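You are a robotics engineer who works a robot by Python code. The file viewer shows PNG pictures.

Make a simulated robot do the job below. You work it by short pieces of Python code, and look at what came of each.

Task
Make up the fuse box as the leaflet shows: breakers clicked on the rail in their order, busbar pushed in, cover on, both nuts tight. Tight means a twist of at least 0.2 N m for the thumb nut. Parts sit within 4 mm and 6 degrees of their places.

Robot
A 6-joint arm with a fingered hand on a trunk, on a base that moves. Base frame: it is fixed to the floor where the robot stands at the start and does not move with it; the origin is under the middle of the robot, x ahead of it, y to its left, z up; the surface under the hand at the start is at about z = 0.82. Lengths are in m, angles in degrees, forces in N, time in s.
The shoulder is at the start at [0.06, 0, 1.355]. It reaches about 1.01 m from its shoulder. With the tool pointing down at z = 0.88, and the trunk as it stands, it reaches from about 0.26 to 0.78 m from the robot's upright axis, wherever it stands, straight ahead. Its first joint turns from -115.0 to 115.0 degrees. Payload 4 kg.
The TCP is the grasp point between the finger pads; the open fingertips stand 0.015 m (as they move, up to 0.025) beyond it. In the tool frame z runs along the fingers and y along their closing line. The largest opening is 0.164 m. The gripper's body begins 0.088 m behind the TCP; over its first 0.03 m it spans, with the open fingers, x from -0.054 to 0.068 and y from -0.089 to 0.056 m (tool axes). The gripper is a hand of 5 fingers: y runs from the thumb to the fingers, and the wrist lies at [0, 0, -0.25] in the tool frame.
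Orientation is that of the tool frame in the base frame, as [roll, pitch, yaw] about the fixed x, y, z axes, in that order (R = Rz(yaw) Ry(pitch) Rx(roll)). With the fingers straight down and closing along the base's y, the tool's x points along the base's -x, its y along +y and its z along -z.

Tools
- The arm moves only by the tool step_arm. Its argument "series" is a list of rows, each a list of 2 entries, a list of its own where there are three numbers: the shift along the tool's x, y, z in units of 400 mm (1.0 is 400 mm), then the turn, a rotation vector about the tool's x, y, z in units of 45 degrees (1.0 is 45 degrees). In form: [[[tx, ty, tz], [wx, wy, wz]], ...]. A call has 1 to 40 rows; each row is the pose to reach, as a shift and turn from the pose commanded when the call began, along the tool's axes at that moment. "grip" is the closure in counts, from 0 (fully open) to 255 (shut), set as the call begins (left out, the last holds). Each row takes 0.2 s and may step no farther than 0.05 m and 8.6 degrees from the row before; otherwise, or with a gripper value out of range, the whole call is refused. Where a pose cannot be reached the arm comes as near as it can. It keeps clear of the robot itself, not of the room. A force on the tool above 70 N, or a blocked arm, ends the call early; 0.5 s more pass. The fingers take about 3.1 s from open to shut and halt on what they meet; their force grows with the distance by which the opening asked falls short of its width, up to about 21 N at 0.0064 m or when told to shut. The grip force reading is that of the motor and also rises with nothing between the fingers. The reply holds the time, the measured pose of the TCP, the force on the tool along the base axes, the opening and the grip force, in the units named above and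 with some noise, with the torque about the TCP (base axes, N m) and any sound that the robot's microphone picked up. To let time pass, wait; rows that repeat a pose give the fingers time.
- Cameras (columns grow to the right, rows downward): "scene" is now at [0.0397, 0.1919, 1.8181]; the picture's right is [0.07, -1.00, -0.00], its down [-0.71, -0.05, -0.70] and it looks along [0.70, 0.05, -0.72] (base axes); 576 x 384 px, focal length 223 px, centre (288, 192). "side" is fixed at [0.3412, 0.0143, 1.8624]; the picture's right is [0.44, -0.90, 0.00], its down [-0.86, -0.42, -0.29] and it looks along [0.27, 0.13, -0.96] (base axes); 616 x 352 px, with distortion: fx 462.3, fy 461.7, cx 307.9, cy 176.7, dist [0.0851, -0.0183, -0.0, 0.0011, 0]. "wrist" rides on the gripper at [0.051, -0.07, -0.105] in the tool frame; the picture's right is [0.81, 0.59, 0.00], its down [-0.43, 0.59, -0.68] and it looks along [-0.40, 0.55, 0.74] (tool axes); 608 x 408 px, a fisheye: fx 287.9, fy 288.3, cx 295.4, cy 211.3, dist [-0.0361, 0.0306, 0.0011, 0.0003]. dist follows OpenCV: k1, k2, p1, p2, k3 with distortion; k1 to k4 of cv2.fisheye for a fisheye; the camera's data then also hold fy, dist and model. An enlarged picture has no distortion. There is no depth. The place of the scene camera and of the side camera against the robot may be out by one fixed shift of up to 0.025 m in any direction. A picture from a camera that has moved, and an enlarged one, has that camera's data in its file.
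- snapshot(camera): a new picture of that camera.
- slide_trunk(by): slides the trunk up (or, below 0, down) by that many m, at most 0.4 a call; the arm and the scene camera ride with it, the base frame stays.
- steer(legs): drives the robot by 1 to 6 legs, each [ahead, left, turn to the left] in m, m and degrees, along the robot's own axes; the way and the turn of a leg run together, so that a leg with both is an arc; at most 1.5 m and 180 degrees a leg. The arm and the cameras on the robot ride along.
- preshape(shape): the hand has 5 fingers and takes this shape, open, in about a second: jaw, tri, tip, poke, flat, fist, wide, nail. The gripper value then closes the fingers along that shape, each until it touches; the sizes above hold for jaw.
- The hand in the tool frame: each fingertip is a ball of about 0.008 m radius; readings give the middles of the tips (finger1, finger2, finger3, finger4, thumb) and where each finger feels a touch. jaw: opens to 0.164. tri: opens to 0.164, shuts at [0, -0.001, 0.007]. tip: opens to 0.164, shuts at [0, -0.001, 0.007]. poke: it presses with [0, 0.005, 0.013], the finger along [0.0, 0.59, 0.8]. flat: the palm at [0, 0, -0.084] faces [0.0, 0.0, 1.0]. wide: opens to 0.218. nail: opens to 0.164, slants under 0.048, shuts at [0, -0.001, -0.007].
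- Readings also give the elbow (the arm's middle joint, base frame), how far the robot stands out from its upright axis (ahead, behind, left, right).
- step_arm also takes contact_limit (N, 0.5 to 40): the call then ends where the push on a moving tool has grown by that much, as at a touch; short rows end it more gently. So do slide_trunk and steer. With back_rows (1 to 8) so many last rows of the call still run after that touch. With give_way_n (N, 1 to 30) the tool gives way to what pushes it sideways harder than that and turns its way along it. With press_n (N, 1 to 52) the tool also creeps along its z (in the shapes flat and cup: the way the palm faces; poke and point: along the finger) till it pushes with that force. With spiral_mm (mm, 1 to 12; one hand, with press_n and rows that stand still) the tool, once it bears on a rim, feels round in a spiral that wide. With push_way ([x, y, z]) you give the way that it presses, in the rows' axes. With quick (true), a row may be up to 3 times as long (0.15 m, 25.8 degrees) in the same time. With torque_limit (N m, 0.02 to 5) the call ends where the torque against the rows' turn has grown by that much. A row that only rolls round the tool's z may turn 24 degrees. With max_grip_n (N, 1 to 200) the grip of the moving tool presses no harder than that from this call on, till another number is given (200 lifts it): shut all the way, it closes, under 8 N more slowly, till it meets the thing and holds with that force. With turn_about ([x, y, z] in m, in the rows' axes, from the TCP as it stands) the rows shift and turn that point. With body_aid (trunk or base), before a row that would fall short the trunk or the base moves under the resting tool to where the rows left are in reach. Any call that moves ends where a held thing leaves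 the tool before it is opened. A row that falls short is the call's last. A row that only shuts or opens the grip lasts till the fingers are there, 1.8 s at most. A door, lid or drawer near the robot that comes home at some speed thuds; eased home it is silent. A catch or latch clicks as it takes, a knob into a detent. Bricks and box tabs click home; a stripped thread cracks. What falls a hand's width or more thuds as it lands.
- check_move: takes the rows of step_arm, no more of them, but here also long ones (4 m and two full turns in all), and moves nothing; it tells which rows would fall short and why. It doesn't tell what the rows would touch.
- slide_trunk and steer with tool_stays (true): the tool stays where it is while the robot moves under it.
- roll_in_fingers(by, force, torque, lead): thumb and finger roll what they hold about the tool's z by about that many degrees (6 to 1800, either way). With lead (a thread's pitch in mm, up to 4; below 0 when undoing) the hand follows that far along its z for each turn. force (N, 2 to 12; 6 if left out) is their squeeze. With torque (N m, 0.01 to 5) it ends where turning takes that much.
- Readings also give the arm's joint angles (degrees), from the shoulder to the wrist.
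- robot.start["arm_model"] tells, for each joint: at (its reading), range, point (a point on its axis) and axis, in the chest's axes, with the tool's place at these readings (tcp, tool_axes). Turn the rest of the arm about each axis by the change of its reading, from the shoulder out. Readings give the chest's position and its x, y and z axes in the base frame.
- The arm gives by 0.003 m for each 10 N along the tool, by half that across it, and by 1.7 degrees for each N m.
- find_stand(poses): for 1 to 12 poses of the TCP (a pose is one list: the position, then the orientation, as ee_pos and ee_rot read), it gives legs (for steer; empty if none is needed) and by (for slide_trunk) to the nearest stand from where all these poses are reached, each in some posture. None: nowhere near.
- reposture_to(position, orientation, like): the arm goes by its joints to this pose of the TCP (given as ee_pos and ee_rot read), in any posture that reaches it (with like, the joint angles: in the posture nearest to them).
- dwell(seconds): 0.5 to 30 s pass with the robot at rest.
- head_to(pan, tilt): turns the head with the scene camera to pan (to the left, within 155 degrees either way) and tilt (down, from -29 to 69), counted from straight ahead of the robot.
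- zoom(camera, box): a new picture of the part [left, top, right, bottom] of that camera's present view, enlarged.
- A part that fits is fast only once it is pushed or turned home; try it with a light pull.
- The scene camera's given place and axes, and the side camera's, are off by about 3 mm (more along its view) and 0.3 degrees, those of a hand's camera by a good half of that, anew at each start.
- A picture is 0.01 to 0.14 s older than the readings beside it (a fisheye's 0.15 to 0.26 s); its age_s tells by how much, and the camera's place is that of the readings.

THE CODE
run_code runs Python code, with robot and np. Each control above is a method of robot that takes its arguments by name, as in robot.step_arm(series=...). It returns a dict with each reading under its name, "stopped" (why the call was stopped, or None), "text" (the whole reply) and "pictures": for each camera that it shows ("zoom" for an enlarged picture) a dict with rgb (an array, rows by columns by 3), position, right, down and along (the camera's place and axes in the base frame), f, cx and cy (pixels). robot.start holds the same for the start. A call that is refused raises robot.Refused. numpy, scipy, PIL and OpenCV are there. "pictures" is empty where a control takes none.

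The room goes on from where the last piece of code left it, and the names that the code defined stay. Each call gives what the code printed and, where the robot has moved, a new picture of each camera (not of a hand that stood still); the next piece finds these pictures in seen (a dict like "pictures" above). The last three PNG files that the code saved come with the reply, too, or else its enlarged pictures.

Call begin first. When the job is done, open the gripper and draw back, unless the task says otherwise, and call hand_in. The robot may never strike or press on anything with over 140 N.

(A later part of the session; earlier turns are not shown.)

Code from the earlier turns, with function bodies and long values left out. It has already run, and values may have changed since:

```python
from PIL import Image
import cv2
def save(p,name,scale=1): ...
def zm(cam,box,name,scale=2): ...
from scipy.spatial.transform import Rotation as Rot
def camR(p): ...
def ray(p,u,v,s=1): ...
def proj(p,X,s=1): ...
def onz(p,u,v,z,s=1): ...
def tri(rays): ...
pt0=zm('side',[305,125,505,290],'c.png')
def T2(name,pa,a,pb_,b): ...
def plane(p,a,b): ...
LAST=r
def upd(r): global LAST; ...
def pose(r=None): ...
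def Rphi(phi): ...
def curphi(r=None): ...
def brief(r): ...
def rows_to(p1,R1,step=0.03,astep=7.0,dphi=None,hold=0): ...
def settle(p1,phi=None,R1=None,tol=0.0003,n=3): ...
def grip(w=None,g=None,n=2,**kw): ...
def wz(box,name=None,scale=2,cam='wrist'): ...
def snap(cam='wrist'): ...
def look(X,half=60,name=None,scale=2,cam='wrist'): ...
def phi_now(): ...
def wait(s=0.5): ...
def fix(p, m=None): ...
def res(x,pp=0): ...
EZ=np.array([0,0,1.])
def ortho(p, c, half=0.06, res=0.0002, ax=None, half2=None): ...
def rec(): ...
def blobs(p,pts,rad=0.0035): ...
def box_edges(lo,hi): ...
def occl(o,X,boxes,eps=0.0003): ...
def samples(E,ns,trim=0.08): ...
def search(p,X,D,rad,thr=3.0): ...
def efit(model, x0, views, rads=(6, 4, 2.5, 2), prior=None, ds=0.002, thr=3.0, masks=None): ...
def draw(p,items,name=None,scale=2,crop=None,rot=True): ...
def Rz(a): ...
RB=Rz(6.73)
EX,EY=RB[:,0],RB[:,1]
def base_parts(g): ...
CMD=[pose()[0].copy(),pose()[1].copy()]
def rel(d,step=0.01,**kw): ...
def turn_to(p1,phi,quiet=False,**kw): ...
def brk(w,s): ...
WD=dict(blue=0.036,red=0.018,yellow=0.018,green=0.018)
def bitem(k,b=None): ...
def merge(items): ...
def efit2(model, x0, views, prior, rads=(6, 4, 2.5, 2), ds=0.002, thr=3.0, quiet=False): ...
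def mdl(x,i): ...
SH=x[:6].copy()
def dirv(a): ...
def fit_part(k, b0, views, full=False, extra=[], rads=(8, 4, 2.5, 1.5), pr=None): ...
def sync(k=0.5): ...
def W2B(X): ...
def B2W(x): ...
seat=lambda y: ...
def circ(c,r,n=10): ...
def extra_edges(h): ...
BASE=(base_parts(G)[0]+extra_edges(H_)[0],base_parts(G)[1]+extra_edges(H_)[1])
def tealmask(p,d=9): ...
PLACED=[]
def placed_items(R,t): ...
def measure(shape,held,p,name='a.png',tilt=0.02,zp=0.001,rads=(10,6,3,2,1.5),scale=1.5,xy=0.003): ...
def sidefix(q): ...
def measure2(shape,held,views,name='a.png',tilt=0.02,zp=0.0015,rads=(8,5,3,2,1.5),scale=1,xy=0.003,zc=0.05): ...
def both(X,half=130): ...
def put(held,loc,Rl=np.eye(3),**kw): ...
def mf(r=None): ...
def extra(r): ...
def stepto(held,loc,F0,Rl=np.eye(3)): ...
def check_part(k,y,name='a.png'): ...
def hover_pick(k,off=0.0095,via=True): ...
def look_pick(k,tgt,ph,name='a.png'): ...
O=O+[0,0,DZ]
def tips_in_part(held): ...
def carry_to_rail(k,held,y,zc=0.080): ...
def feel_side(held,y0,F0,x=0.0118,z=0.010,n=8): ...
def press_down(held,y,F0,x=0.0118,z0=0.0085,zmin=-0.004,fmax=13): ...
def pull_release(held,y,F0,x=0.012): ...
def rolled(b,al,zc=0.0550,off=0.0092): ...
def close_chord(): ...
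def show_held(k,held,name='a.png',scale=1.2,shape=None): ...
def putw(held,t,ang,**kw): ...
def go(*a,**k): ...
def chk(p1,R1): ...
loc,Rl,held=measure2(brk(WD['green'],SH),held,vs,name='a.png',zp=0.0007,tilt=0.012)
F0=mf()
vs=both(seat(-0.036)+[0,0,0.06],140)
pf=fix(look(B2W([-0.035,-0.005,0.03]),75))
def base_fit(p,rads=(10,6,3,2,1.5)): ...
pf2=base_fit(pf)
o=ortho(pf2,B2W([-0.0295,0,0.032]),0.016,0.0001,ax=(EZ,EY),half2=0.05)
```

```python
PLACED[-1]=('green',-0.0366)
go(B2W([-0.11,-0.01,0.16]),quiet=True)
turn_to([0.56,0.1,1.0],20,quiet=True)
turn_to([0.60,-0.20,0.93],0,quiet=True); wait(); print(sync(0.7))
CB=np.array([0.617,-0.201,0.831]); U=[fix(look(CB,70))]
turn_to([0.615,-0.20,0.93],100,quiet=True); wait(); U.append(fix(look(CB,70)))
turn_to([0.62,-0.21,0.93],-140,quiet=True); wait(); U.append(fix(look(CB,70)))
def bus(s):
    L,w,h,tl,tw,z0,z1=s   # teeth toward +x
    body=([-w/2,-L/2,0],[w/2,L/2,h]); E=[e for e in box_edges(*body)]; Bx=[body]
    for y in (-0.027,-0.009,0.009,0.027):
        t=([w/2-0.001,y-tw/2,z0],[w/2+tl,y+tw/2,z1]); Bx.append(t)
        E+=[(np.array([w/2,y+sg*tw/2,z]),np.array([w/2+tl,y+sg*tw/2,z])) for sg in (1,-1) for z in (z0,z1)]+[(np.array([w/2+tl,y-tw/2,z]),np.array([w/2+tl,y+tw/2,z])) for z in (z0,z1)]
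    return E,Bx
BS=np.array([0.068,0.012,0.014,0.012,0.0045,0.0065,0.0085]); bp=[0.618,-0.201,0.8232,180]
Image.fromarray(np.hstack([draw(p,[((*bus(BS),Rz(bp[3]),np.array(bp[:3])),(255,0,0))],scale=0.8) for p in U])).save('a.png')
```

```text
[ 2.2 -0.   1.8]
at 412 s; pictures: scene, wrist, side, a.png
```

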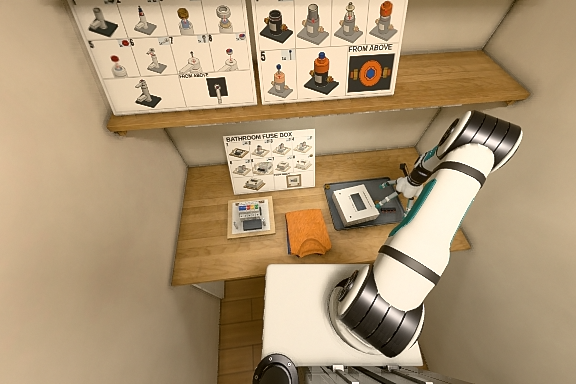

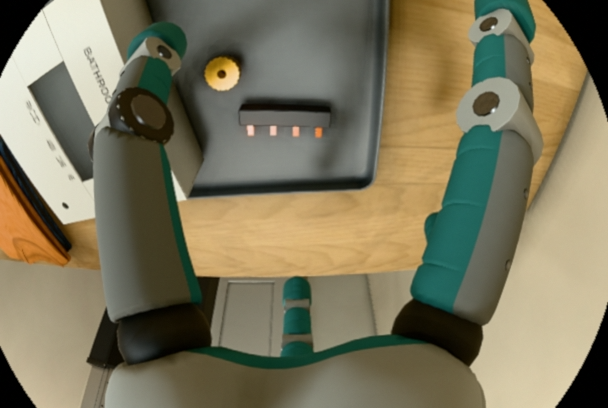

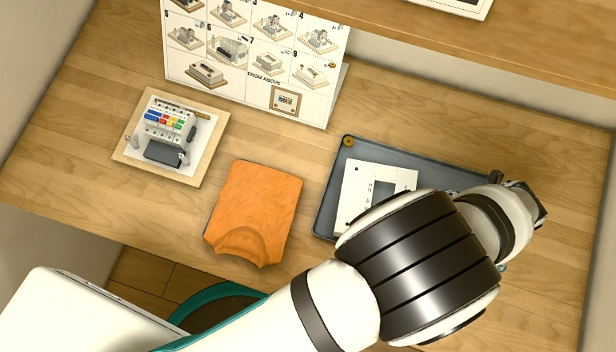

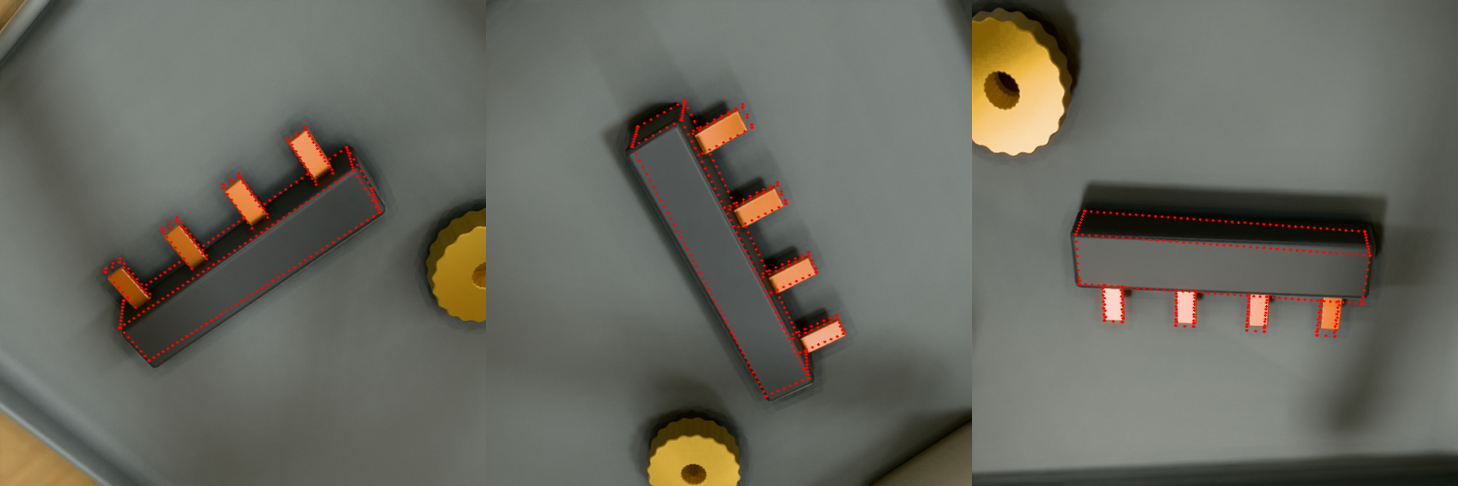

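```python
def mdl(x,i): return [(*bus(x[:7]),Rz(x[9]),np.array([x[7],x[8],0.8232])+x[10+3*i:13+3*i])]
x=efit2(mdl,np.r_[BS,bp[0],bp[1],bp[3],np.zeros(9)],U,np.r_[np.ones(7)*0.002,0.003,0.003,3,np.ones(9)*0.0005],rads=(12,6,3,2),ds=0.001)
print(x[:7]*1000,x[7:10],x[10:]*1000); BS=x[:7].copy(); bp=[x[7],x[8],0.8232,x[9]]
Image.fromarray(np.hstack([draw(p,[(mdl(x,i)[0],(255,0,0))],scale=0.7) for i,p in enumerate(U)])).save('a.png')
turn_to([0.62,-0.21,0.96],-90,quiet=True)
ims=[];TP=[]
for sh,w in (('tip',0.024),('tip',0.009),('nail',0.024),('nail',0.009)):
    if LAST['shape']!=sh: upd(robot.preshape(shape=sh))
    grip(w,n=4); wait(); p=fix(snap()); pe,Re=pose(); TP.append(p)
    o=ortho(p,pe+Re@np.array([0.007,-0.035,-0.03]),0.06,0.0003,ax=(-Re[:,2],-Re[:,1]),half2=0.05)
    for tp in [LAST['fingertips'][4]]:
        cv2.circle(o,(int(o.shape[1]/2+(tp[1]+0.035)/0.0003),int(200+(tp[2]+0.03)/0.0003)),27,(255,0,0),1)
    ims.append(o)
Image.fromarray(np.hstack(ims)).save('b.png')
```

```text
efit n 1273 inl 1122 med 0.23
[69.6135 12.3995 15.3112 11.2098  4.5014  9.4195  9.4247] [  0.6185  -0.2006 181.72  ] [ 0.116   0.4767  0.8107 -0.7099 -0.1159  0.8329  0.6066 -0.3486  0.2456]
t 417.0 pos [0.6213, -0.2105, 0.9601] rot [180.0, -0.3, 0.3] phi -89.7 F [0.4, -0.2, 0.8] T [-0.01, 0.03, -0.01] w 0.0228 ff 0.0 j7 53.5 stop None | mean force: [0.08, -0.08, 0.06]
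  tips [[0.1116, -0.0368, -0.0108], [0.0116, 0.0162, 0.0064], [-0.0121, 0.0165, 0.0076], [-0.113, -0.0373, -0.0113], [-0.0006, -0.0199, 0.0068]]
t 419.2 pos [0.6213, -0.2105, 0.9601] rot [180.0, -0.3, 0.3] phi -89.7 F [-0.5, -0.5, 0.1] T [-0.04, 0.0, 0.01] w 0.0097 ff 0.0 j7 53.5 stop None | mean force: [0.0, -0.03, 0.04]
  tips [[0.1104, -0.0355, -0.0083], [0.0071, 0.0098, 0.0058], [-0.0072, 0.0101, 0.0074], [-0.1112, -0.0364, -0.0102], [0.0001, -0.0124, 0.0054]]
t 424.2 pos [0.6213, -0.2105, 0.9601] rot [180.0, -0.3, 0.3] phi -89.7 F [-0.6, -0.3, 0.8] T [-0.03, -0.01, 0.01] w 0.0242 ff 0.1 j7 53.5 stop None | mean force: [0.09, 0.02, -0.07]
  tips [[0.1065, -0.0349, -0.0048], [0.0105, 0.0162, -0.0086], [-0.0104, 0.0157, -0.0074], [-0.1125, -0.0364, -0.0104], [-0.0005, -0.0202, -0.0074]]
t 426.9 pos [0.6213, -0.2105, 0.9601] rot [180.0, -0.3, 0.3] phi -89.7 F [0.4, 0.1, 1.3] T [0.0, -0.04, 0.0] w 0.0095 ff 0.2 j7 53.5 stop None | mean force: [0.06, 0.05, -0.09]
  tips [[0.1109, -0.0348, -0.0089], [0.0069, 0.01, -0.0068], [-0.0076, 0.0096, -0.0078], [-0.1098, -0.0365, -0.0074], [0.0005, -0.0127, -0.0081]]
at 427 s; pictures: scene, wrist, side, a.png, b.png
```

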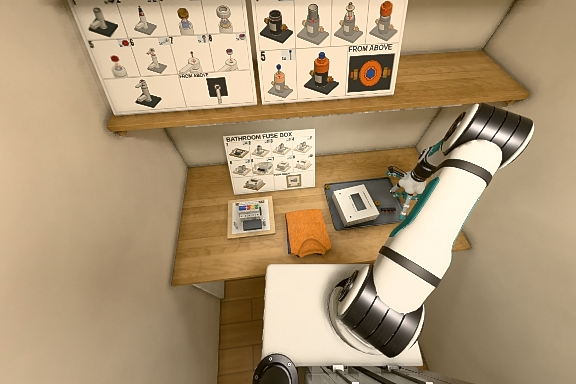

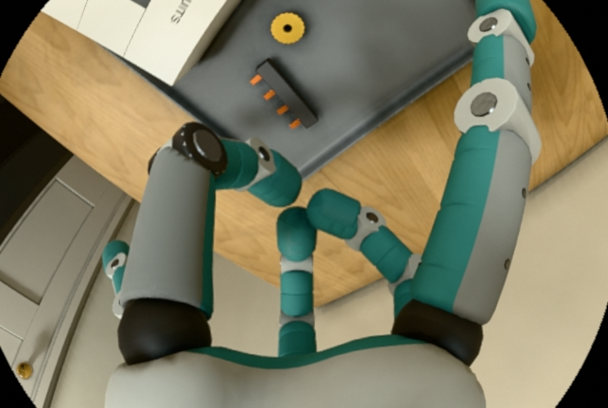

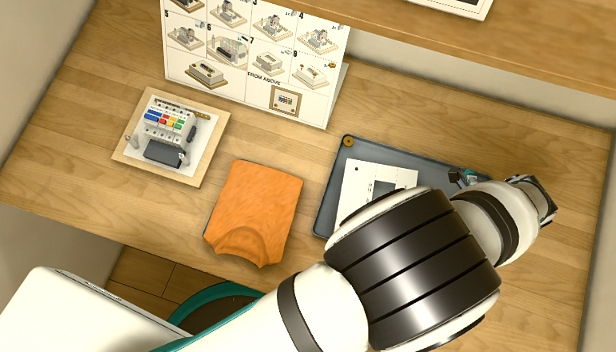

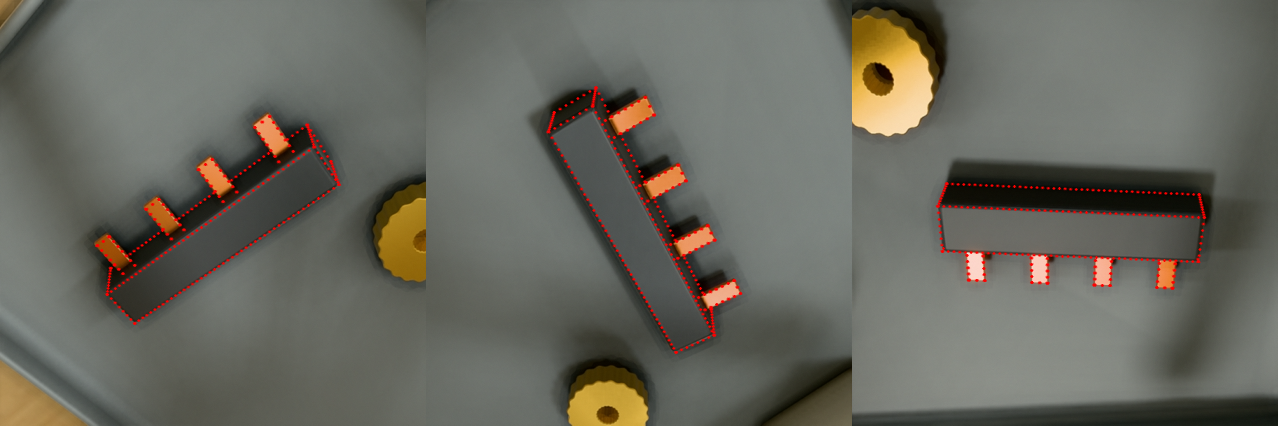

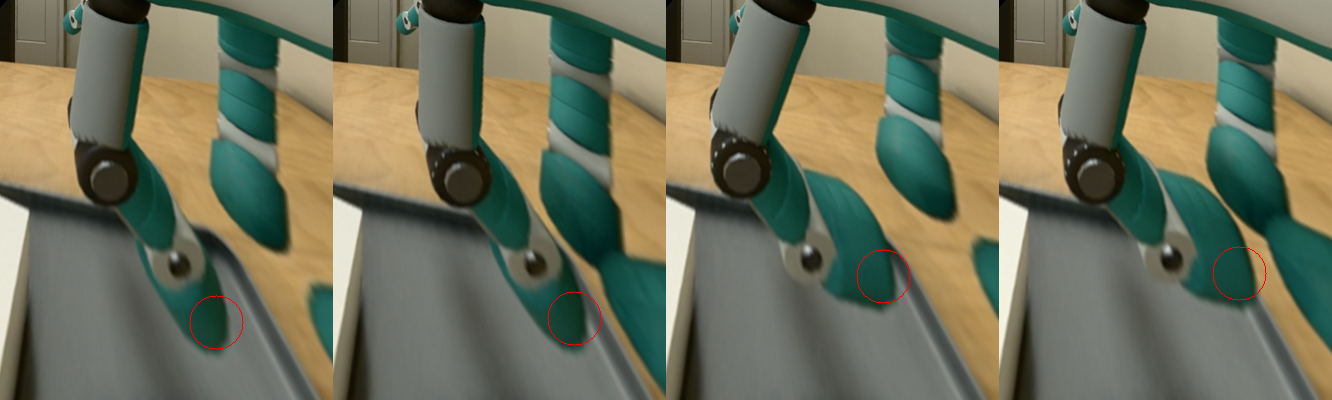

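```python
BS[5:]=[0.0068,0.0088]
grip(0.086,n=2); upd(robot.preshape(shape='tip')); grip(0.086,n=4)
for uv in [(985,225),(880,678),(225,465),(362,36)]: print('rim',onz(sidefix(dict(pt0,cam='side')),*uv,0.832,2))
ax=bp[3]-90; ph=ax+18
tgt=np.array([bp[0],bp[1],0.8415])-dirv(ax-90)*0.013
turn_to([tgt[0],tgt[1],0.95],ph,quiet=True)
go(tgt+[0,0,0.05],step=0.015,quiet=True); wait(); print(sync(0.7))
def look_obj(shape,b,tgt,name='a.png',half=120,zc=0.01,rads=(12,6,3,2)):
    p=fix(look(np.array(b[:3])+[0,0,zc],half)); p['mask']=tealmask(p)
    m=lambda x,i:[(*shape,Rz(b[3]+x[3]),np.array(b[:3])+x[:3])]
    x=efit2(m,np.zeros(4),[p],[0.003,0.003,0.0005,2],rads=rads,ds=0.001); nb=[b[0]+x[0],b[1]+x[1],b[2],b[3]+x[3]]; print(np.array(nb),'moved',(x[:3]*1000).round(1),x[3].round(1))
    im=draw(p,[(m(x,0)[0],(255,0,0))],scale=1.2); pe,Re=CMD
    for tp in LAST['fingertips']:
        for dz,c in ((0,(0,255,255)),(tgt[2]-pe[2],(255,0,255))):
            u,v=proj(p,pe+Re@np.array(tp)+[0,0,dz],1.2)[0]; cv2.circle(im,(int(u),int(v)),4,c,-1)
    if name: Image.fromarray(im).save(name)
    return nb
bp=look_obj(bus(BS),bp,tgt)
```

```text
t 429.3 pos [0.6213, -0.2105, 0.9601] rot [180.0, -0.3, 0.3] phi -89.7 F [0.3, 0.4, -0.3] T [0.02, -0.01, 0.0] w 0.0847 ff 0.0 j7 53.5 stop None | mean force: [-0.06, 0.03, -0.12]
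  tips [[0.1128, -0.0369, -0.0117], [0.0296, 0.0408, 0.0069], [-0.0302, 0.0407, 0.0074], [-0.113, -0.0367, -0.011], [0.0008, -0.051, 0.0065]]
t 433.0 pos [0.6213, -0.2105, 0.9601] rot [180.0, -0.3, 0.3] phi -89.7 F [-0.3, 0.3, -0.5] T [0.01, -0.01, -0.01] w 0.086 ff 0.0 j7 53.5 stop None | mean force: [0.04, 0.01, 0.09]
  tips [[0.1128, -0.0369, -0.0117], [0.0294, 0.0417, 0.0063], [-0.0297, 0.0404, 0.0058], [-0.1124, -0.0371, -0.0108], [0.0001, -0.0509, 0.0078]]
rim [ 0.8117 -0.2514  0.832 ]
rim [ 0.5587 -0.283   0.832 ]
rim [0.5123 0.065  0.832 ]
rim [0.7655 0.1009 0.832 ]
[ 2.   0.2 -0.6]
  efit n 394 inl 323 med 0.30
[  0.6197  -0.1987   0.8232 181.5929] moved [1.1 2.  0.3] -0.1
at 442 s; pictures: scene, wrist, side, a.png
```

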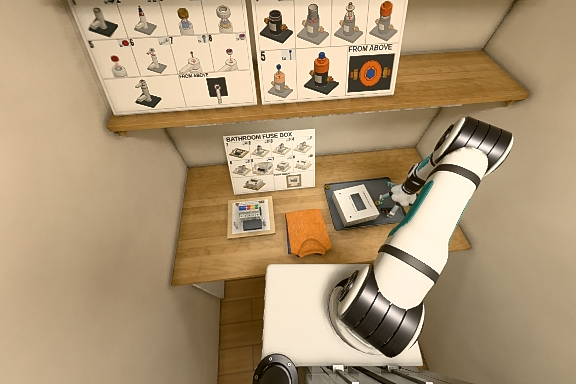

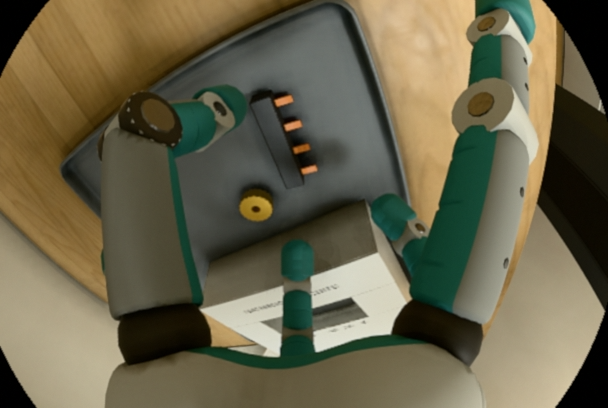

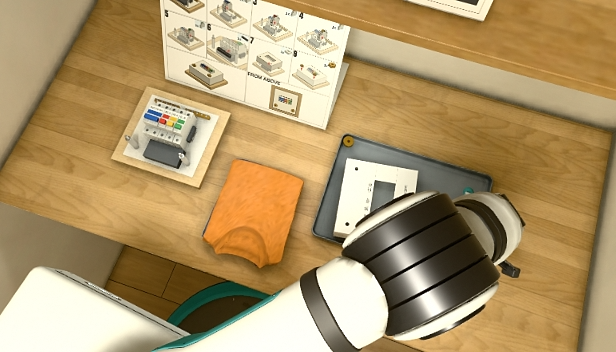

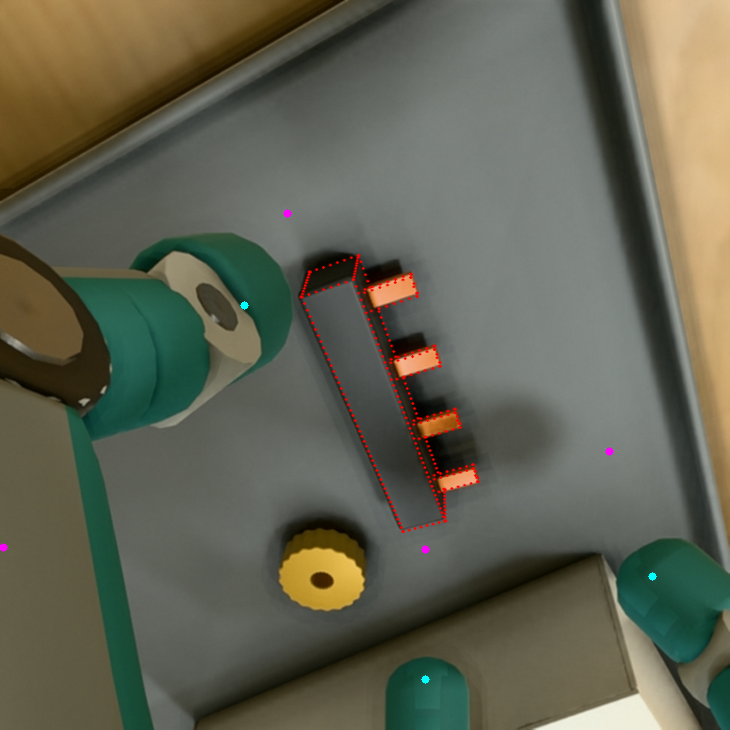

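```python
bp[0],bp[1]=0.6192,-0.1995
tgt=np.array([bp[0],bp[1],0.8420])-dirv(ax-90)*0.013-dirv(ax)*0.001
go(tgt+[0,0,0.03],step=0.01,contact_limit=3,quiet=True); go(tgt,step=0.005,contact_limit=3)
assert not LAST['stopped']
for w in (0.076,0.071,0.066): r=grip(w,n=3)
wait(1.5); brief(LAST)
held=(CMD[1].T@Rz(bp[3]),CMD[1].T@(np.array(bp[:3])-CMD[0]))
rel([0,0,0.005],step=0.002,hold=3)
def show_obj(shape,held,name='a.png',half=110,zc=0.008,scale=1.2,tilt=0.05,rads=(12,6,3,2)):
    wait(); pe,Re=CMD; R0=Re@held[0]; t0=pe+Re@held[1]; top=np.array([0,0,zc]); p=fix(look(t0+R0@top,half)); p['mask']=tealmask(p)
    def m(x,i):
        Rh=Rot.from_rotvec(x[3:6]).as_matrix()@R0; return [(*shape,Rh,t0+x[:3]+(R0-Rh)@top)]
    x=efit2(m,np.zeros(6),[p],[0.002,0.002,0.001,tilt,tilt,0.04],rads=rads,ds=0.001); R,t=m(x,0)[0][2:]
    print('  shift mm',(R0.T@x[:3]*1000).round(1),'turn',np.degrees(R0.T@x[3:]).round(1))
    if name: draw(p,[(m(x,0)[0],(255,0,0))],name,scale=scale)
    return (Re.T@R,Re.T@(t-pe))
held=show_obj(bus(BS),held); tips_in_part(held)
```

```text
t 444.8 pos [0.6068, -0.2029, 0.8413] rot [-179.9, 0.3, -160.2] phi 109.8 F [0.3, 0.3, 0.3] T [0.01, 0.01, -0.01] w 0.086 ff 0.0 j7 -146.4 stop None | 
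     meas-cmd mm [ 0.6 -2.  -0.7] [ 0.  -0.3  0.1]
t 445.9 pos [0.6067, -0.2028, 0.8414] rot [-179.9, 0.3, -160.2] phi 109.8 F [-0.2, -0.5, -0.5] T [-0.03, -0.04, 0.01] w 0.0759 ff 0.1 j7 -146.4 stop None | mean force: [0.12, -0.02, -0.07]
  tips [[0.1131, -0.0363, -0.0106], [0.0276, 0.0365, 0.0057], [-0.0269, 0.036, 0.0058], [-0.1124, -0.0356, -0.01], [0.0, -0.0452, 0.0068]]
t 447.4 pos [0.6067, -0.2028, 0.8414] rot [-179.9, 0.3, -160.2] phi 109.8 F [-0.7, -0.2, 0.0] T [-0.01, 0.03, 0.01] w 0.0697 ff 0.6 j7 -146.4 stop None | mean force: [-0.15, -0.07, -0.02] | touch: [-, -, [-0.0231, 0.0301, 0.0061], -, [-0.0017, -0.037, 0.0069]]
  tips [[0.1034, -0.0332, -0.002], [0.0228, 0.0313, 0.006], [-0.0255, 0.0357, 0.0062], [-0.0995, -0.0319, 0.0001], [-0.0001, -0.0427, 0.0076]]
t 448.7 pos [0.6066, -0.2028, 0.8416] rot [-179.9, 0.3, -160.2] phi 109.8 F [0.3, -0.3, 0.7] T [0.0, -0.04, -0.03] w 0.0677 ff 3.9 j7 -146.5 stop None | mean force: [0.09, 0.08, 0.49] | touch: [-, -, [-0.0244, 0.0295, 0.0072], -, [-0.0025, -0.0356, 0.0062]]
  tips [[0.0988, -0.0317, 0.0003], [0.0219, 0.0308, 0.0064], [-0.0255, 0.0355, 0.0062], [-0.0987, -0.0318, 0.0001], [-0.0001, -0.0426, 0.0071]]
t 450.2 pos [0.6067, -0.2029, 0.8415] rot [-179.9, 0.3, -160.2] phi 109.8 F [-0.6, 0.6, 0.0] T [-0.02, -0.01, -0.02] w 0.0663 ff 3.0 j7 -146.5 stop None | mean force: [-0.21, 0.03, 0.61] | touch: [-, -, [-0.0234, 0.0309, 0.0072], -, [-0.0022, -0.036, 0.0064]]
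t 451.9 pos [0.6065, -0.2019, 0.8456] rot [-179.9, 0.3, -160.2] phi 109.8 F [0.0, 0.4, -0.5] T [-0.03, 0.01, 0.0] w 0.0664 ff 2.3 j7 -146.4 stop None | mean force: [-0.03, 0.17, -0.4] | touch: [-, -, [-0.0234, 0.0297, 0.007], -, [-0.0014, -0.0355, 0.0072]]
     meas-cmd mm [ 0.3 -1.  -1.4] [ 0.  -0.3  0.1]
  efit n 315 inl 276 med 0.22
  shift mm [1.2 1.6 1.7] turn [ 0.7  0.6 -0.1]
    f1 [98.4 64.5 18.6]    f2 [ 43.8 -24.3  11.4]    f3 [ -0.4 -42.6  10.5]    f4 [-97.4  -1.   20.6]    th [-2.1 38.8  9.4]
at 452 s; pictures: scene, wrist, side, a.png
```

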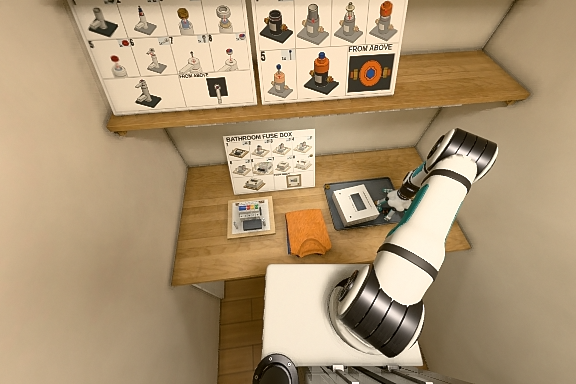

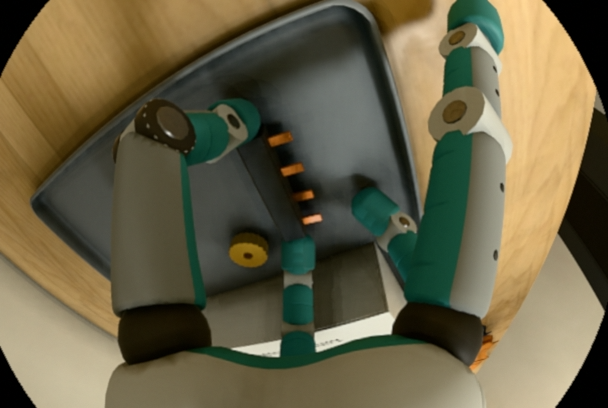

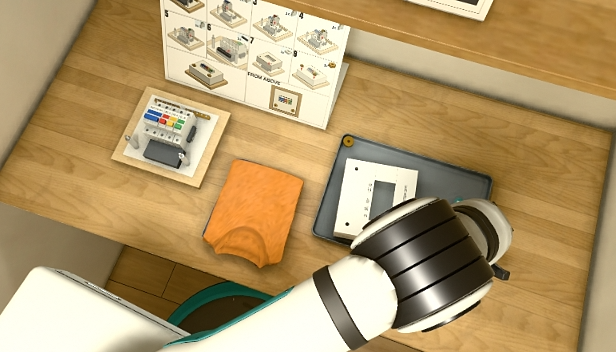

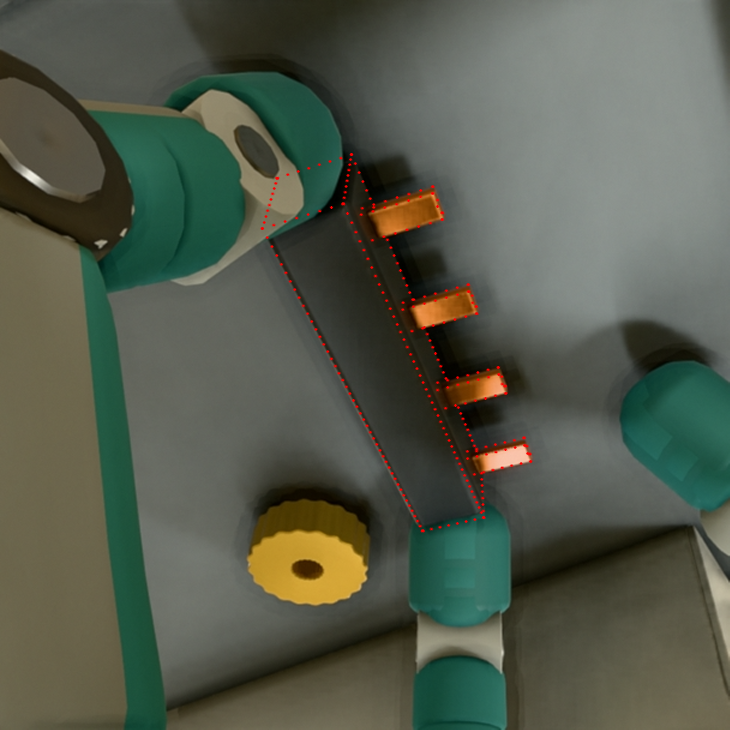

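```python
grip(0.0625,n=3)
rel([0,0,0.018],step=0.006,quiet=True)
putw(held,[0.655,-0.222,0.848],165,step=0.01,astep=5,contact_limit=3,quiet=True); assert not LAST['stopped']
putw(held,[0.69,-0.225,0.845],120,step=0.01,astep=5,contact_limit=3,quiet=True); assert not LAST['stopped']
held=show_obj(bus(BS),held,name=None)
putw(held,[0.69,-0.225,0.829],120,step=0.005,quiet=True,hold=1); wait(1); F0=mf()
for z in np.arange(0.827,0.818,-0.001):
    putw(held,[0.69,-0.225,z],120,hold=4,quiet=True); F=mf()-F0; print(round(z,4),F.round(1),end='; ')
    if F[2]>1.0: break
grip(0.084,n=3); rel([0,0,0.05],step=0.01,quiet=True)
bp=[0.69,-0.225,0.8232,120]
def across(b,lean=10,hth=0.0135):
    # thumb on the teeth side; returns TCP and R
    tdir=dirv(b[3]); R0=Rphi(b[3]+180); Rr=Rot.from_rotvec(np.cross(tdir,EZ)*np.radians(lean)).as_matrix()
    th=np.array(b[:3])+tdir*(0.0062+0.0062)+[0,0,hth]
    R=Rr@R0; return th-R@np.array([0,-0.0137,0.0065]),R
tgt,Rg=across(bp); print(tgt,[(tgt+Rg@np.array(t)).round(4) for t in ([0,-0.0195,0.0065],[0.0115,0.016,0.0065],[0.1116,-0.036,-0.01])])
turn_to(tgt+[0,0,0.06],-60,quiet=True,grip=int(round(255*(1-0.023/0.164))))
go(tgt+[0,0,0.03],R1=Rg,step=0.01,quiet=True); wait(); print(sync(0.7))
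bp=look_obj(bus(BS),bp,tgt,half=100); print(LAST['fingertips'])
```

```text
t 453.5 pos [0.6065, -0.2018, 0.8456] rot [-179.9, 0.3, -160.2] phi 109.8 F [-0.8, -0.2, -0.6] T [0.0, -0.02, 0.04] w 0.064 ff 4.4 j7 -146.4 stop None | mean force: [0.01, -0.09, 0.03] | touch: [-, -, [-0.0236, 0.0307, 0.0069], -, [-0.0023, -0.0356, 0.0075]]
  tips [[0.0946, -0.0309, 0.0032], [0.0201, 0.027, 0.0048], [-0.0259, 0.0349, 0.0069], [-0.0908, -0.03, 0.0036], [0.001, -0.0408, 0.0067]]
  efit n 336 inl 295 med 0.31
  shift mm [-0.1 -0.1  2.6] turn [ 0.3  0.8 -0.3]
0.827 [ 0.4 -0.4  1.9]; t 466.2 pos [0.6848, -0.2153, 0.8403] rot [178.5, -0.9, 138.6] phi 48.6 F [-0.8, 0.0, 0.3] T [0.01, 0.01, 0.01] w 0.0845 ff 0.1 j7 -84.2 stop None | mean force: [0.07, 0.01, 0.56]
  tips [[0.1124, -0.0359, -0.0102], [0.029, 0.0399, 0.0065], [-0.0302, 0.041, 0.006], [-0.1131, -0.0361, -0.0106], [-0.0005, -0.0493, 0.0071]]
[ 0.6911 -0.2269  0.8407] [array([ 0.6809, -0.2093,  0.8377]), array([ 0.7084, -0.2338,  0.8315]), array([ 0.7709, -0.1419,  0.8568])]
[ 0.3 -2.5 -0.2]
  efit n 282 inl 207 med 0.52
[  0.6932  -0.2258   0.8232 121.5394] moved [ 3.2 -0.8  0.4] 1.5
[[0.1137, -0.0373, -0.011], [0.0106, 0.0162, 0.0056], [-0.0107, 0.0161, 0.0061], [-0.1122, -0.036, -0.0107], [0.0001, -0.0191, 0.0065]]
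at 473 s; pictures: scene, wrist, side, a.png
```

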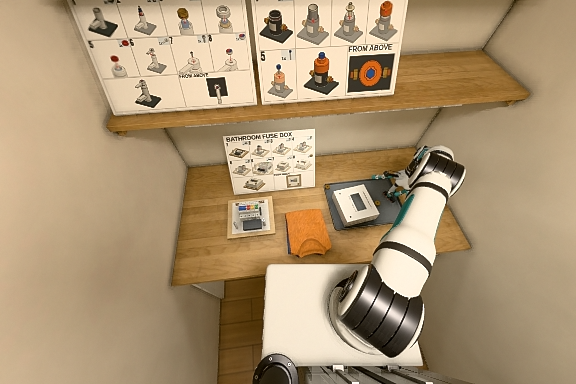

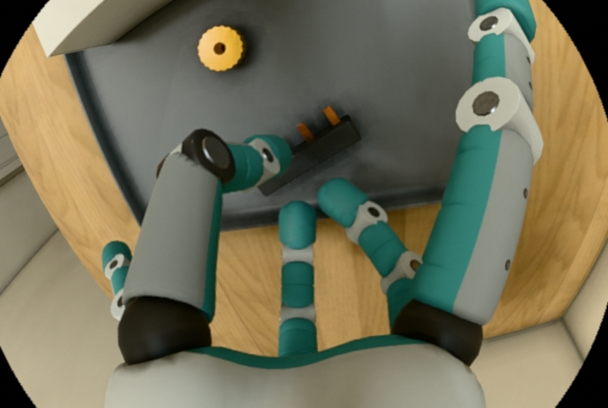

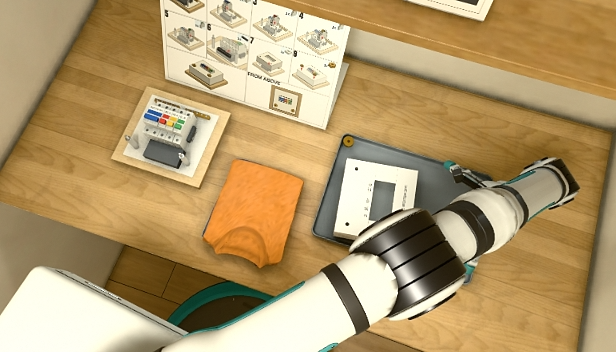

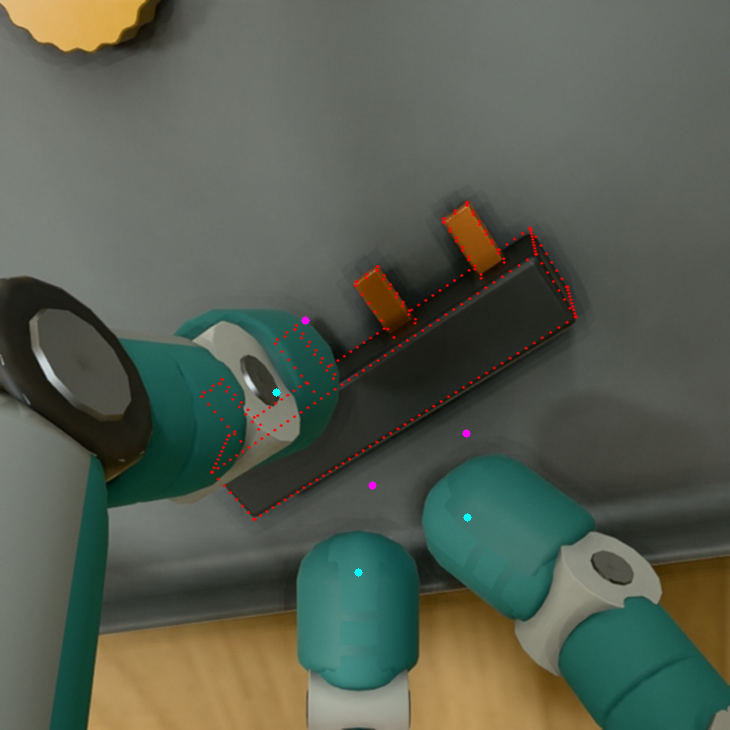

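```python
tgt,Rg=across(bp)
go(tgt+[0,0,0.016],R1=Rg,step=0.005,quiet=True); wait(); print(sync(0.3))
bp=look_obj(bus(BS),bp,tgt,half=100,name=None)
tgt,Rg=across(bp); go(tgt+[0,0,0.012],R1=Rg,quiet=True); wait(1); F0=mf()
for dz in (0.008,0.005,0.003,0.002,0.001,0,-0.001,-0.002):
    go(tgt+[0,0,dz],hold=3,quiet=True); F=mf()-F0; print(dz,F.round(1),LAST['touch'] if 'touch' in LAST else '')
    if F[2]>0.8: break
bp2=look_obj(bus(BS),bp,CMD[0],half=100)
```

```text
[-0.1  1.2  0.4]
  efit n 257 inl 157 med 0.56
[  0.6919  -0.2244   0.8232 120.8003] moved [-1.3  1.4  0.1] -0.7
0.008 [ 0.1 -0.4  0.1] 
0.005 [ 0.2 -0.3 -0.2] 
0.003 [-0.2  0.2  0.4] [None, None, [-0.0219, 0.0326, -0.0002], None, None]
0.002 [0.1 0.1 2.8] [None, None, [-0.022, 0.0332, 0.0001], None, None]
  efit n 276 inl 211 med 0.40
[  0.6921  -0.2241   0.8232 120.8067] moved [0.2 0.3 0.5] 0.0
at 480 s; pictures: scene, wrist, side, a.png
```

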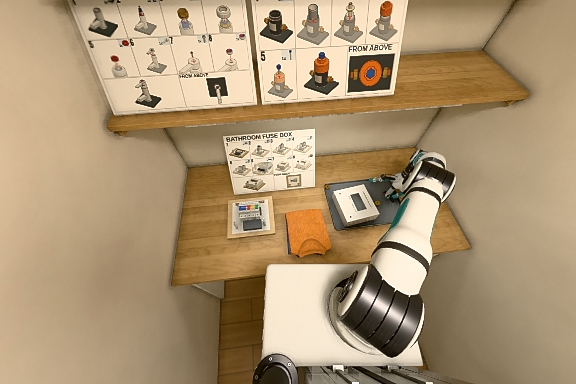

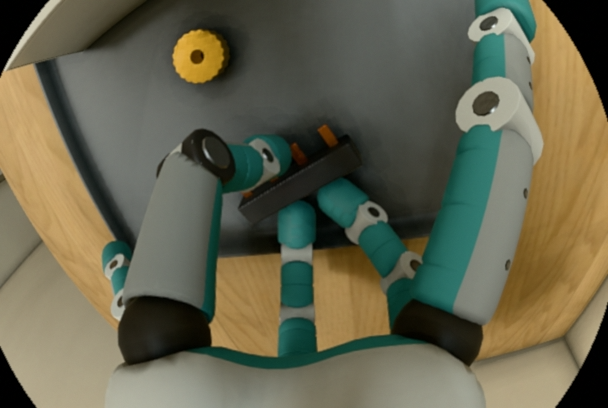

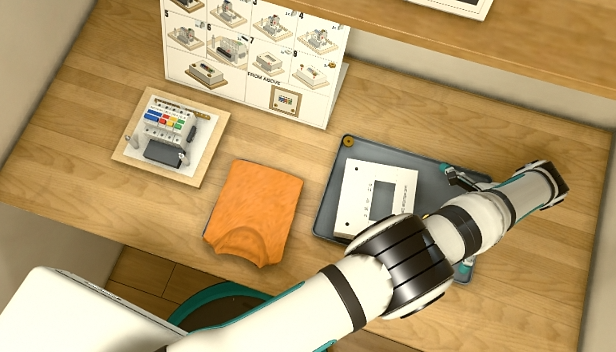

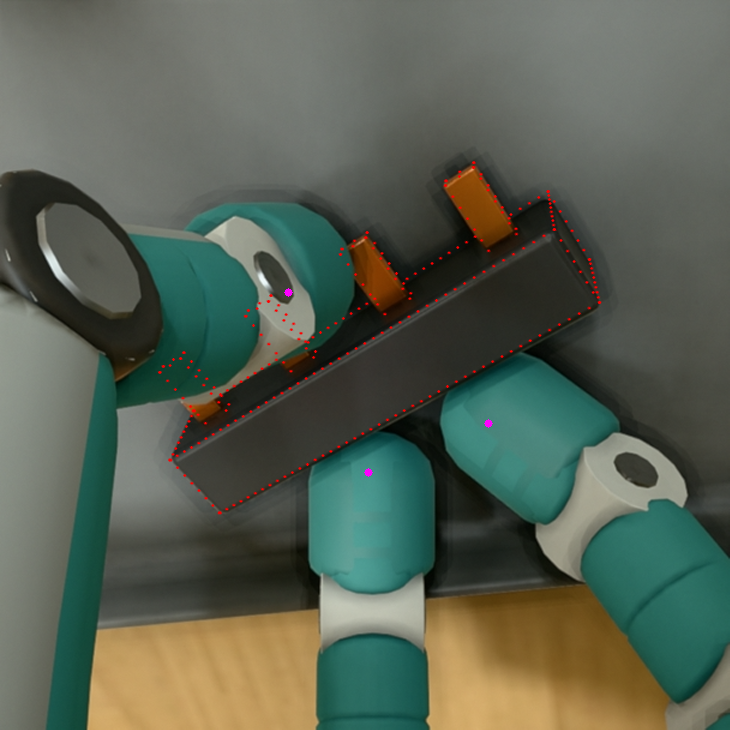

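```python
go(tgt+[0,0,0.0035],quiet=True)
grip(0.0185,n=3)
for dz in (0.002,0.001,0,-0.001):
    go(tgt+[0,0,dz],hold=3,quiet=True); F=mf()-F0; print(dz,F.round(1),LAST['touch'] if 'touch' in LAST else '')
    if F[2]>0.8: break
bp2=look_obj(bus(BS),bp,CMD[0],half=100)
```

```text
t 481.5 pos [0.6936, -0.2268, 0.8441] rot [-169.8, -0.2, 31.0] phi -59.0 F [0.3, 0.1, 0.7] T [0.0, 0.03, 0.01] w 0.0193 ff 4.9 j7 21.2 stop None | mean force: [0.03, 0.04, 0.7] | touch: [-, [0.0075, 0.0049, 0.0055], [-0.0084, 0.0057, 0.0075], -, [-0.0006, -0.0086, 0.0081]]
  tips [[0.0967, -0.032, 0.0011], [0.0071, 0.0118, 0.0046], [-0.0077, 0.0116, 0.0049], [-0.0979, -0.0317, 0.0007], [-0.0002, -0.0135, 0.0046]]
0.002 [ 0.2 -0.1  1.4] [None, [0.0087, 0.0057, 0.008], [-0.0086, 0.0064, 0.0077], None, [-0.0005, -0.0086, 0.0065]]
  efit n 226 inl 147 med 0.59
[  0.6912  -0.2234   0.8232 120.1864] moved [-0.7  1.   1. ] -0.6
at 483 s; pictures: scene, wrist, side, a.png
```

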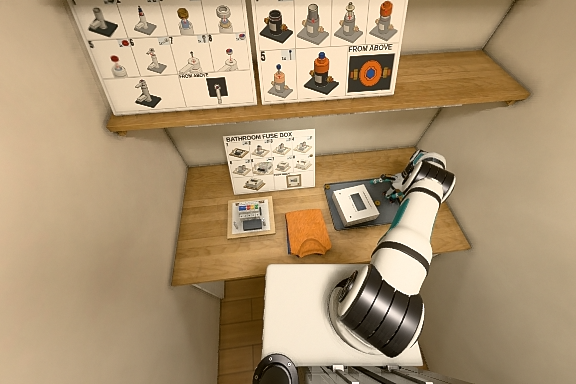

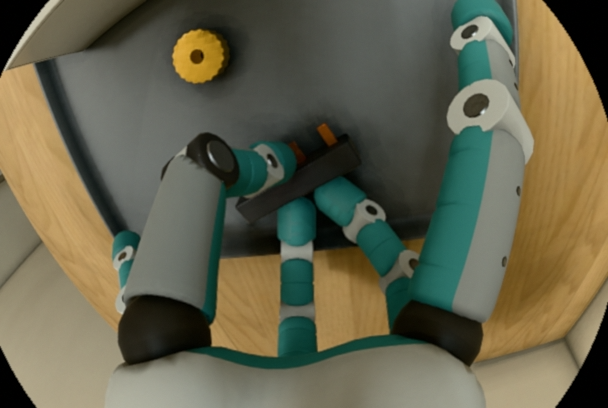

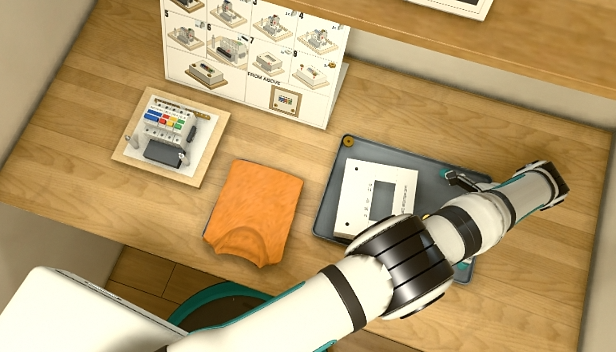

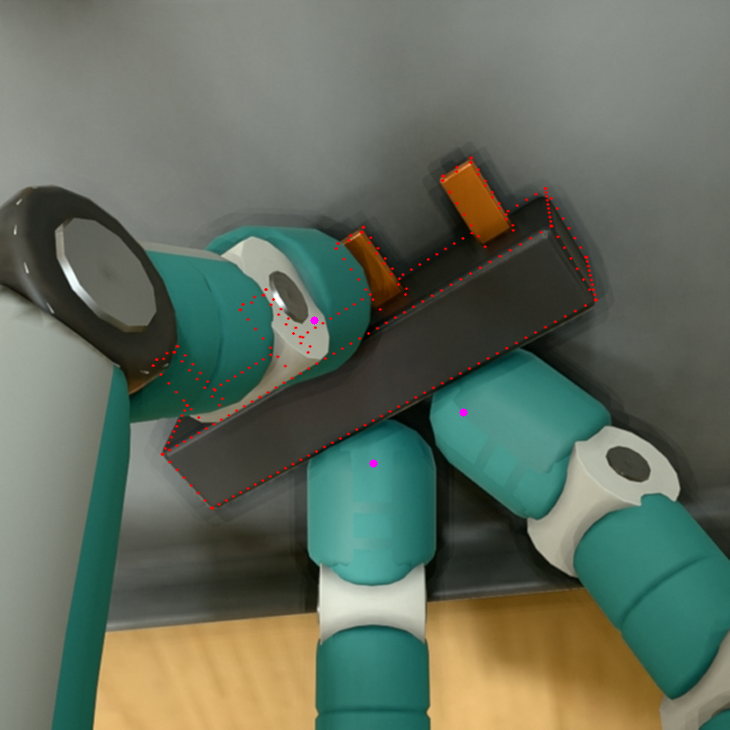

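```python
sh=dirv(bp[3])*0.012
rel([0,0,0.003],quiet=True); rel(sh,step=0.004,quiet=True); rel([0,0,-0.002],hold=3); print(mf()-F0)
grip(0.0235,n=3)
bp=[bp2[0]+sh[0],bp2[1]+sh[1],0.8232,bp2[3]]
bp=look_obj(bus(BS),bp,CMD[0],half=100,name=None)
tgt,Rg=across(bp)
for dz in (0.002,0.001,0,-0.001):
    go(tgt+[0,0,dz],R1=Rg,hold=3,quiet=True); F=mf()-F0; print(dz,F.round(1),LAST['touch'] if 'touch' in LAST else '')
    if F[2]>0.8: break
bp2=look_obj(bus(BS),bp,CMD[0],half=100)
```

```text
t 484.3 pos [0.694, -0.2252, 0.8443] rot [-169.8, -0.2, 30.9] phi -59.1 F [1.2, 1.0, 1.0] T [0.02, 0.02, 0.02] w 0.0175 ff 0.1 j7 21.2 stop stopped in row 2: the held thing left the tool; the commanded pose is now the measured one | stopped in row 2: the held thing left the tool; the commanded pose is now the measured one
     meas-cmd mm [0. 0. 0.] [ 0.3 -0.1  0.1]
t 485.2 pos [0.6935, -0.2249, 0.8432] rot [-169.8, -0.2, 30.9] phi -59.1 F [0.1, 0.1, 0.2] T [0.0, -0.01, 0.02] w 0.0171 ff 0.0 j7 21.1 stop None | mean force: [0.27, -0.04, 0.1]
     meas-cmd mm [-0.5  0.3  0.9] [ 0.3 -0.1  0.1]
[0.32 0.03 0.15]
t 486.2 pos [0.6936, -0.2249, 0.8433] rot [-169.8, -0.2, 30.9] phi -59.1 F [-0.7, 0.2, 0.7] T [0.01, 0.03, 0.02] w 0.0229 ff 0.0 j7 21.2 stop None | mean force: [-0.14, 0.03, 0.32]
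  tips [[0.1082, -0.0349, -0.008], [0.0123, 0.0163, 0.0075], [-0.0122, 0.0162, 0.006], [-0.1116, -0.0356, -0.0092], [0.0002, -0.02, 0.0075]]
  efit n 113 inl 100 med 0.02
[  0.6854  -0.2114   0.8232 119.9359] moved [0.3 1.7 0. ] -0.3
0.002 [-0.2  0.4  0.1] 
0.001 [ 0.4  0.2 -0. ] 
0 [0.4 0.4 1.5] [None, [0.0068, 0.0174, 0.0166], [-0.007, 0.0165, 0.0157], None, None]
  efit n 291 inl 223 med 0.31
[  0.685   -0.2131   0.8232 120.8441] moved [-0.4 -1.7  0.9] 0.9
at 489 s; pictures: scene, wrist, side, a.png
```

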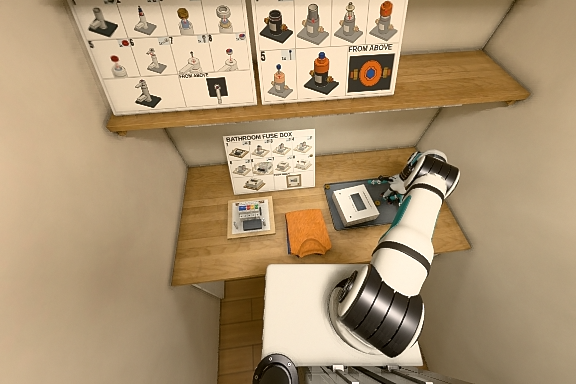

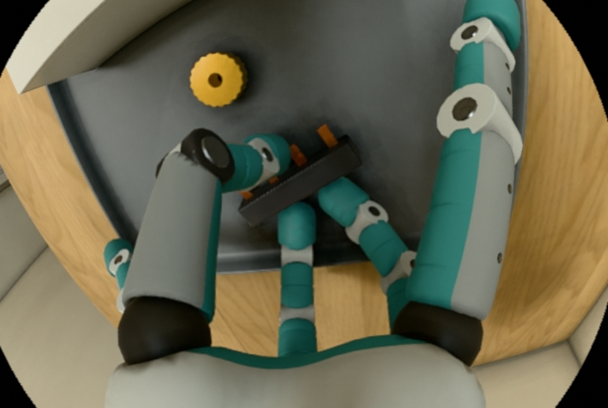

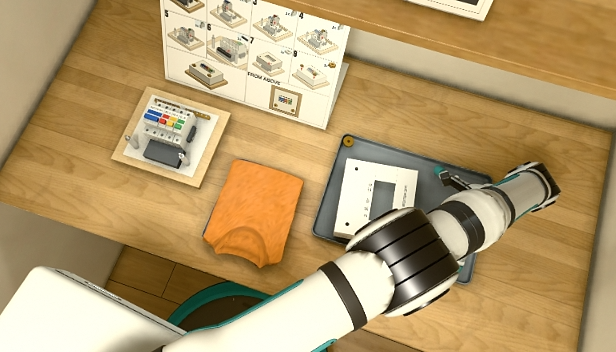

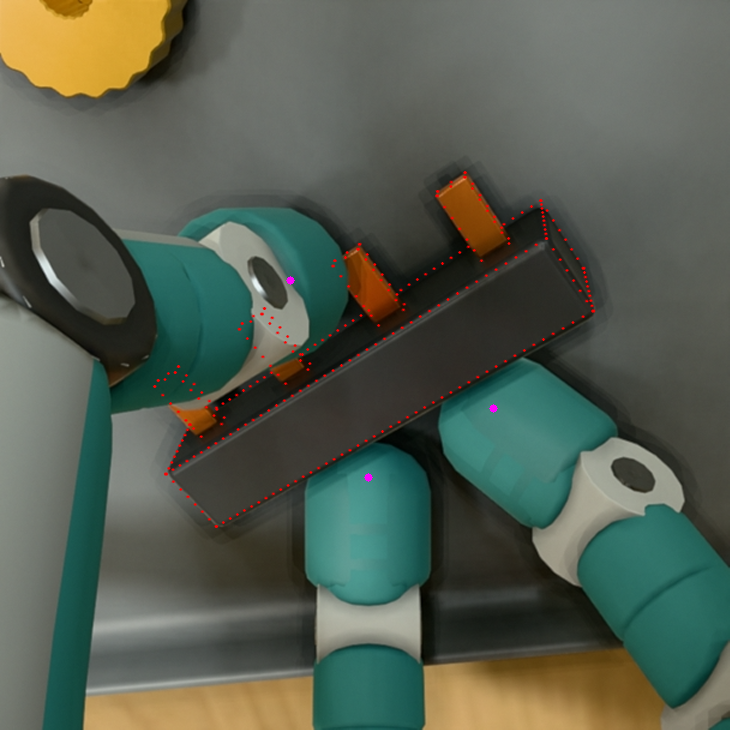

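```python
rel([0,0,0.0007],hold=1,quiet=True)
r=grip(g=255,n=5,max_grip_n=9); wait(1.5); brief(LAST)
bp=look_obj(bus(BS),bp2,CMD[0],half=100,name=None)
held=(CMD[1].T@Rz(bp[3]),CMD[1].T@(np.array(bp[:3])+[0,0,0.0007]-CMD[0]))
rel([0,0,0.004],step=0.002,hold=3)
h2=show_obj(bus(BS),held); tips_in_part(held)
```

```text
t 491.5 pos [0.6868, -0.2133, 0.8432] rot [-169.7, -0.2, 30.1] phi -59.9 F [0.5, 0.8, -0.5] T [0.01, 0.02, 0.0] w 0.0132 ff 9.2 j7 21.9 stop None | mean force: [0.17, -0.01, 0.39] | touch: [-, [0.0072, 0.0065, 0.0069], [-0.0081, 0.006, 0.0072], -, [0.0002, -0.0079, 0.0066]]
  tips [[0.1001, -0.0324, -0.0007], [0.0073, 0.0121, 0.0058], [-0.0076, 0.0116, 0.0063], [-0.0936, -0.0294, 0.0034], [0.0002, -0.0141, 0.0062]]
t 493.0 pos [0.6869, -0.2133, 0.8432] rot [-169.7, -0.2, 30.1] phi -59.9 F [0.5, 0.0, 0.2] T [-0.02, 0.05, 0.03] w 0.0131 ff 9.5 j7 21.9 stop None | mean force: [-0.03, -0.16, -0.32] | touch: [-, [0.0081, 0.0057, 0.0073], [-0.0078, 0.0061, 0.008], -, [-0.0003, -0.0083, 0.0062]]
  efit n 172 inl 130 med 0.41
[  0.6829  -0.2127   0.8232 120.7906] moved [-2.1  0.4  0.3] -0.1
t 494.3 pos [0.6857, -0.2126, 0.8478] rot [-169.7, -0.2, 30.1] phi -59.9 F [1.2, 0.1, -0.6] T [0.0, -0.02, -0.03] w 0.0123 ff 9.2 j7 21.9 stop None | mean force: [-0.1, 0.11, -0.04] | touch: [-, [0.0079, 0.0049, 0.0071], [-0.0081, 0.0042, 0.0074], -, [0.0005, -0.0099, 0.006]]
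     meas-cmd mm [-0.8  0.8  2.4] [ 0.4 -0.   0.2]
  efit n 191 inl 148 med 0.30
  shift mm [ 1.6 -0.6 -1.1] turn [ 1.8 -5.3 -1. ]
    f1 [  27.9 -103.4   23.8]    f2 [-11.6 -10.7   9.1]    f3 [-11.6   5.3  10.3]    f4 [28.4 85.1 16.8]    th [12.9 -3.3 12.9]
at 495 s; pictures: scene, wrist, side, a.png
```

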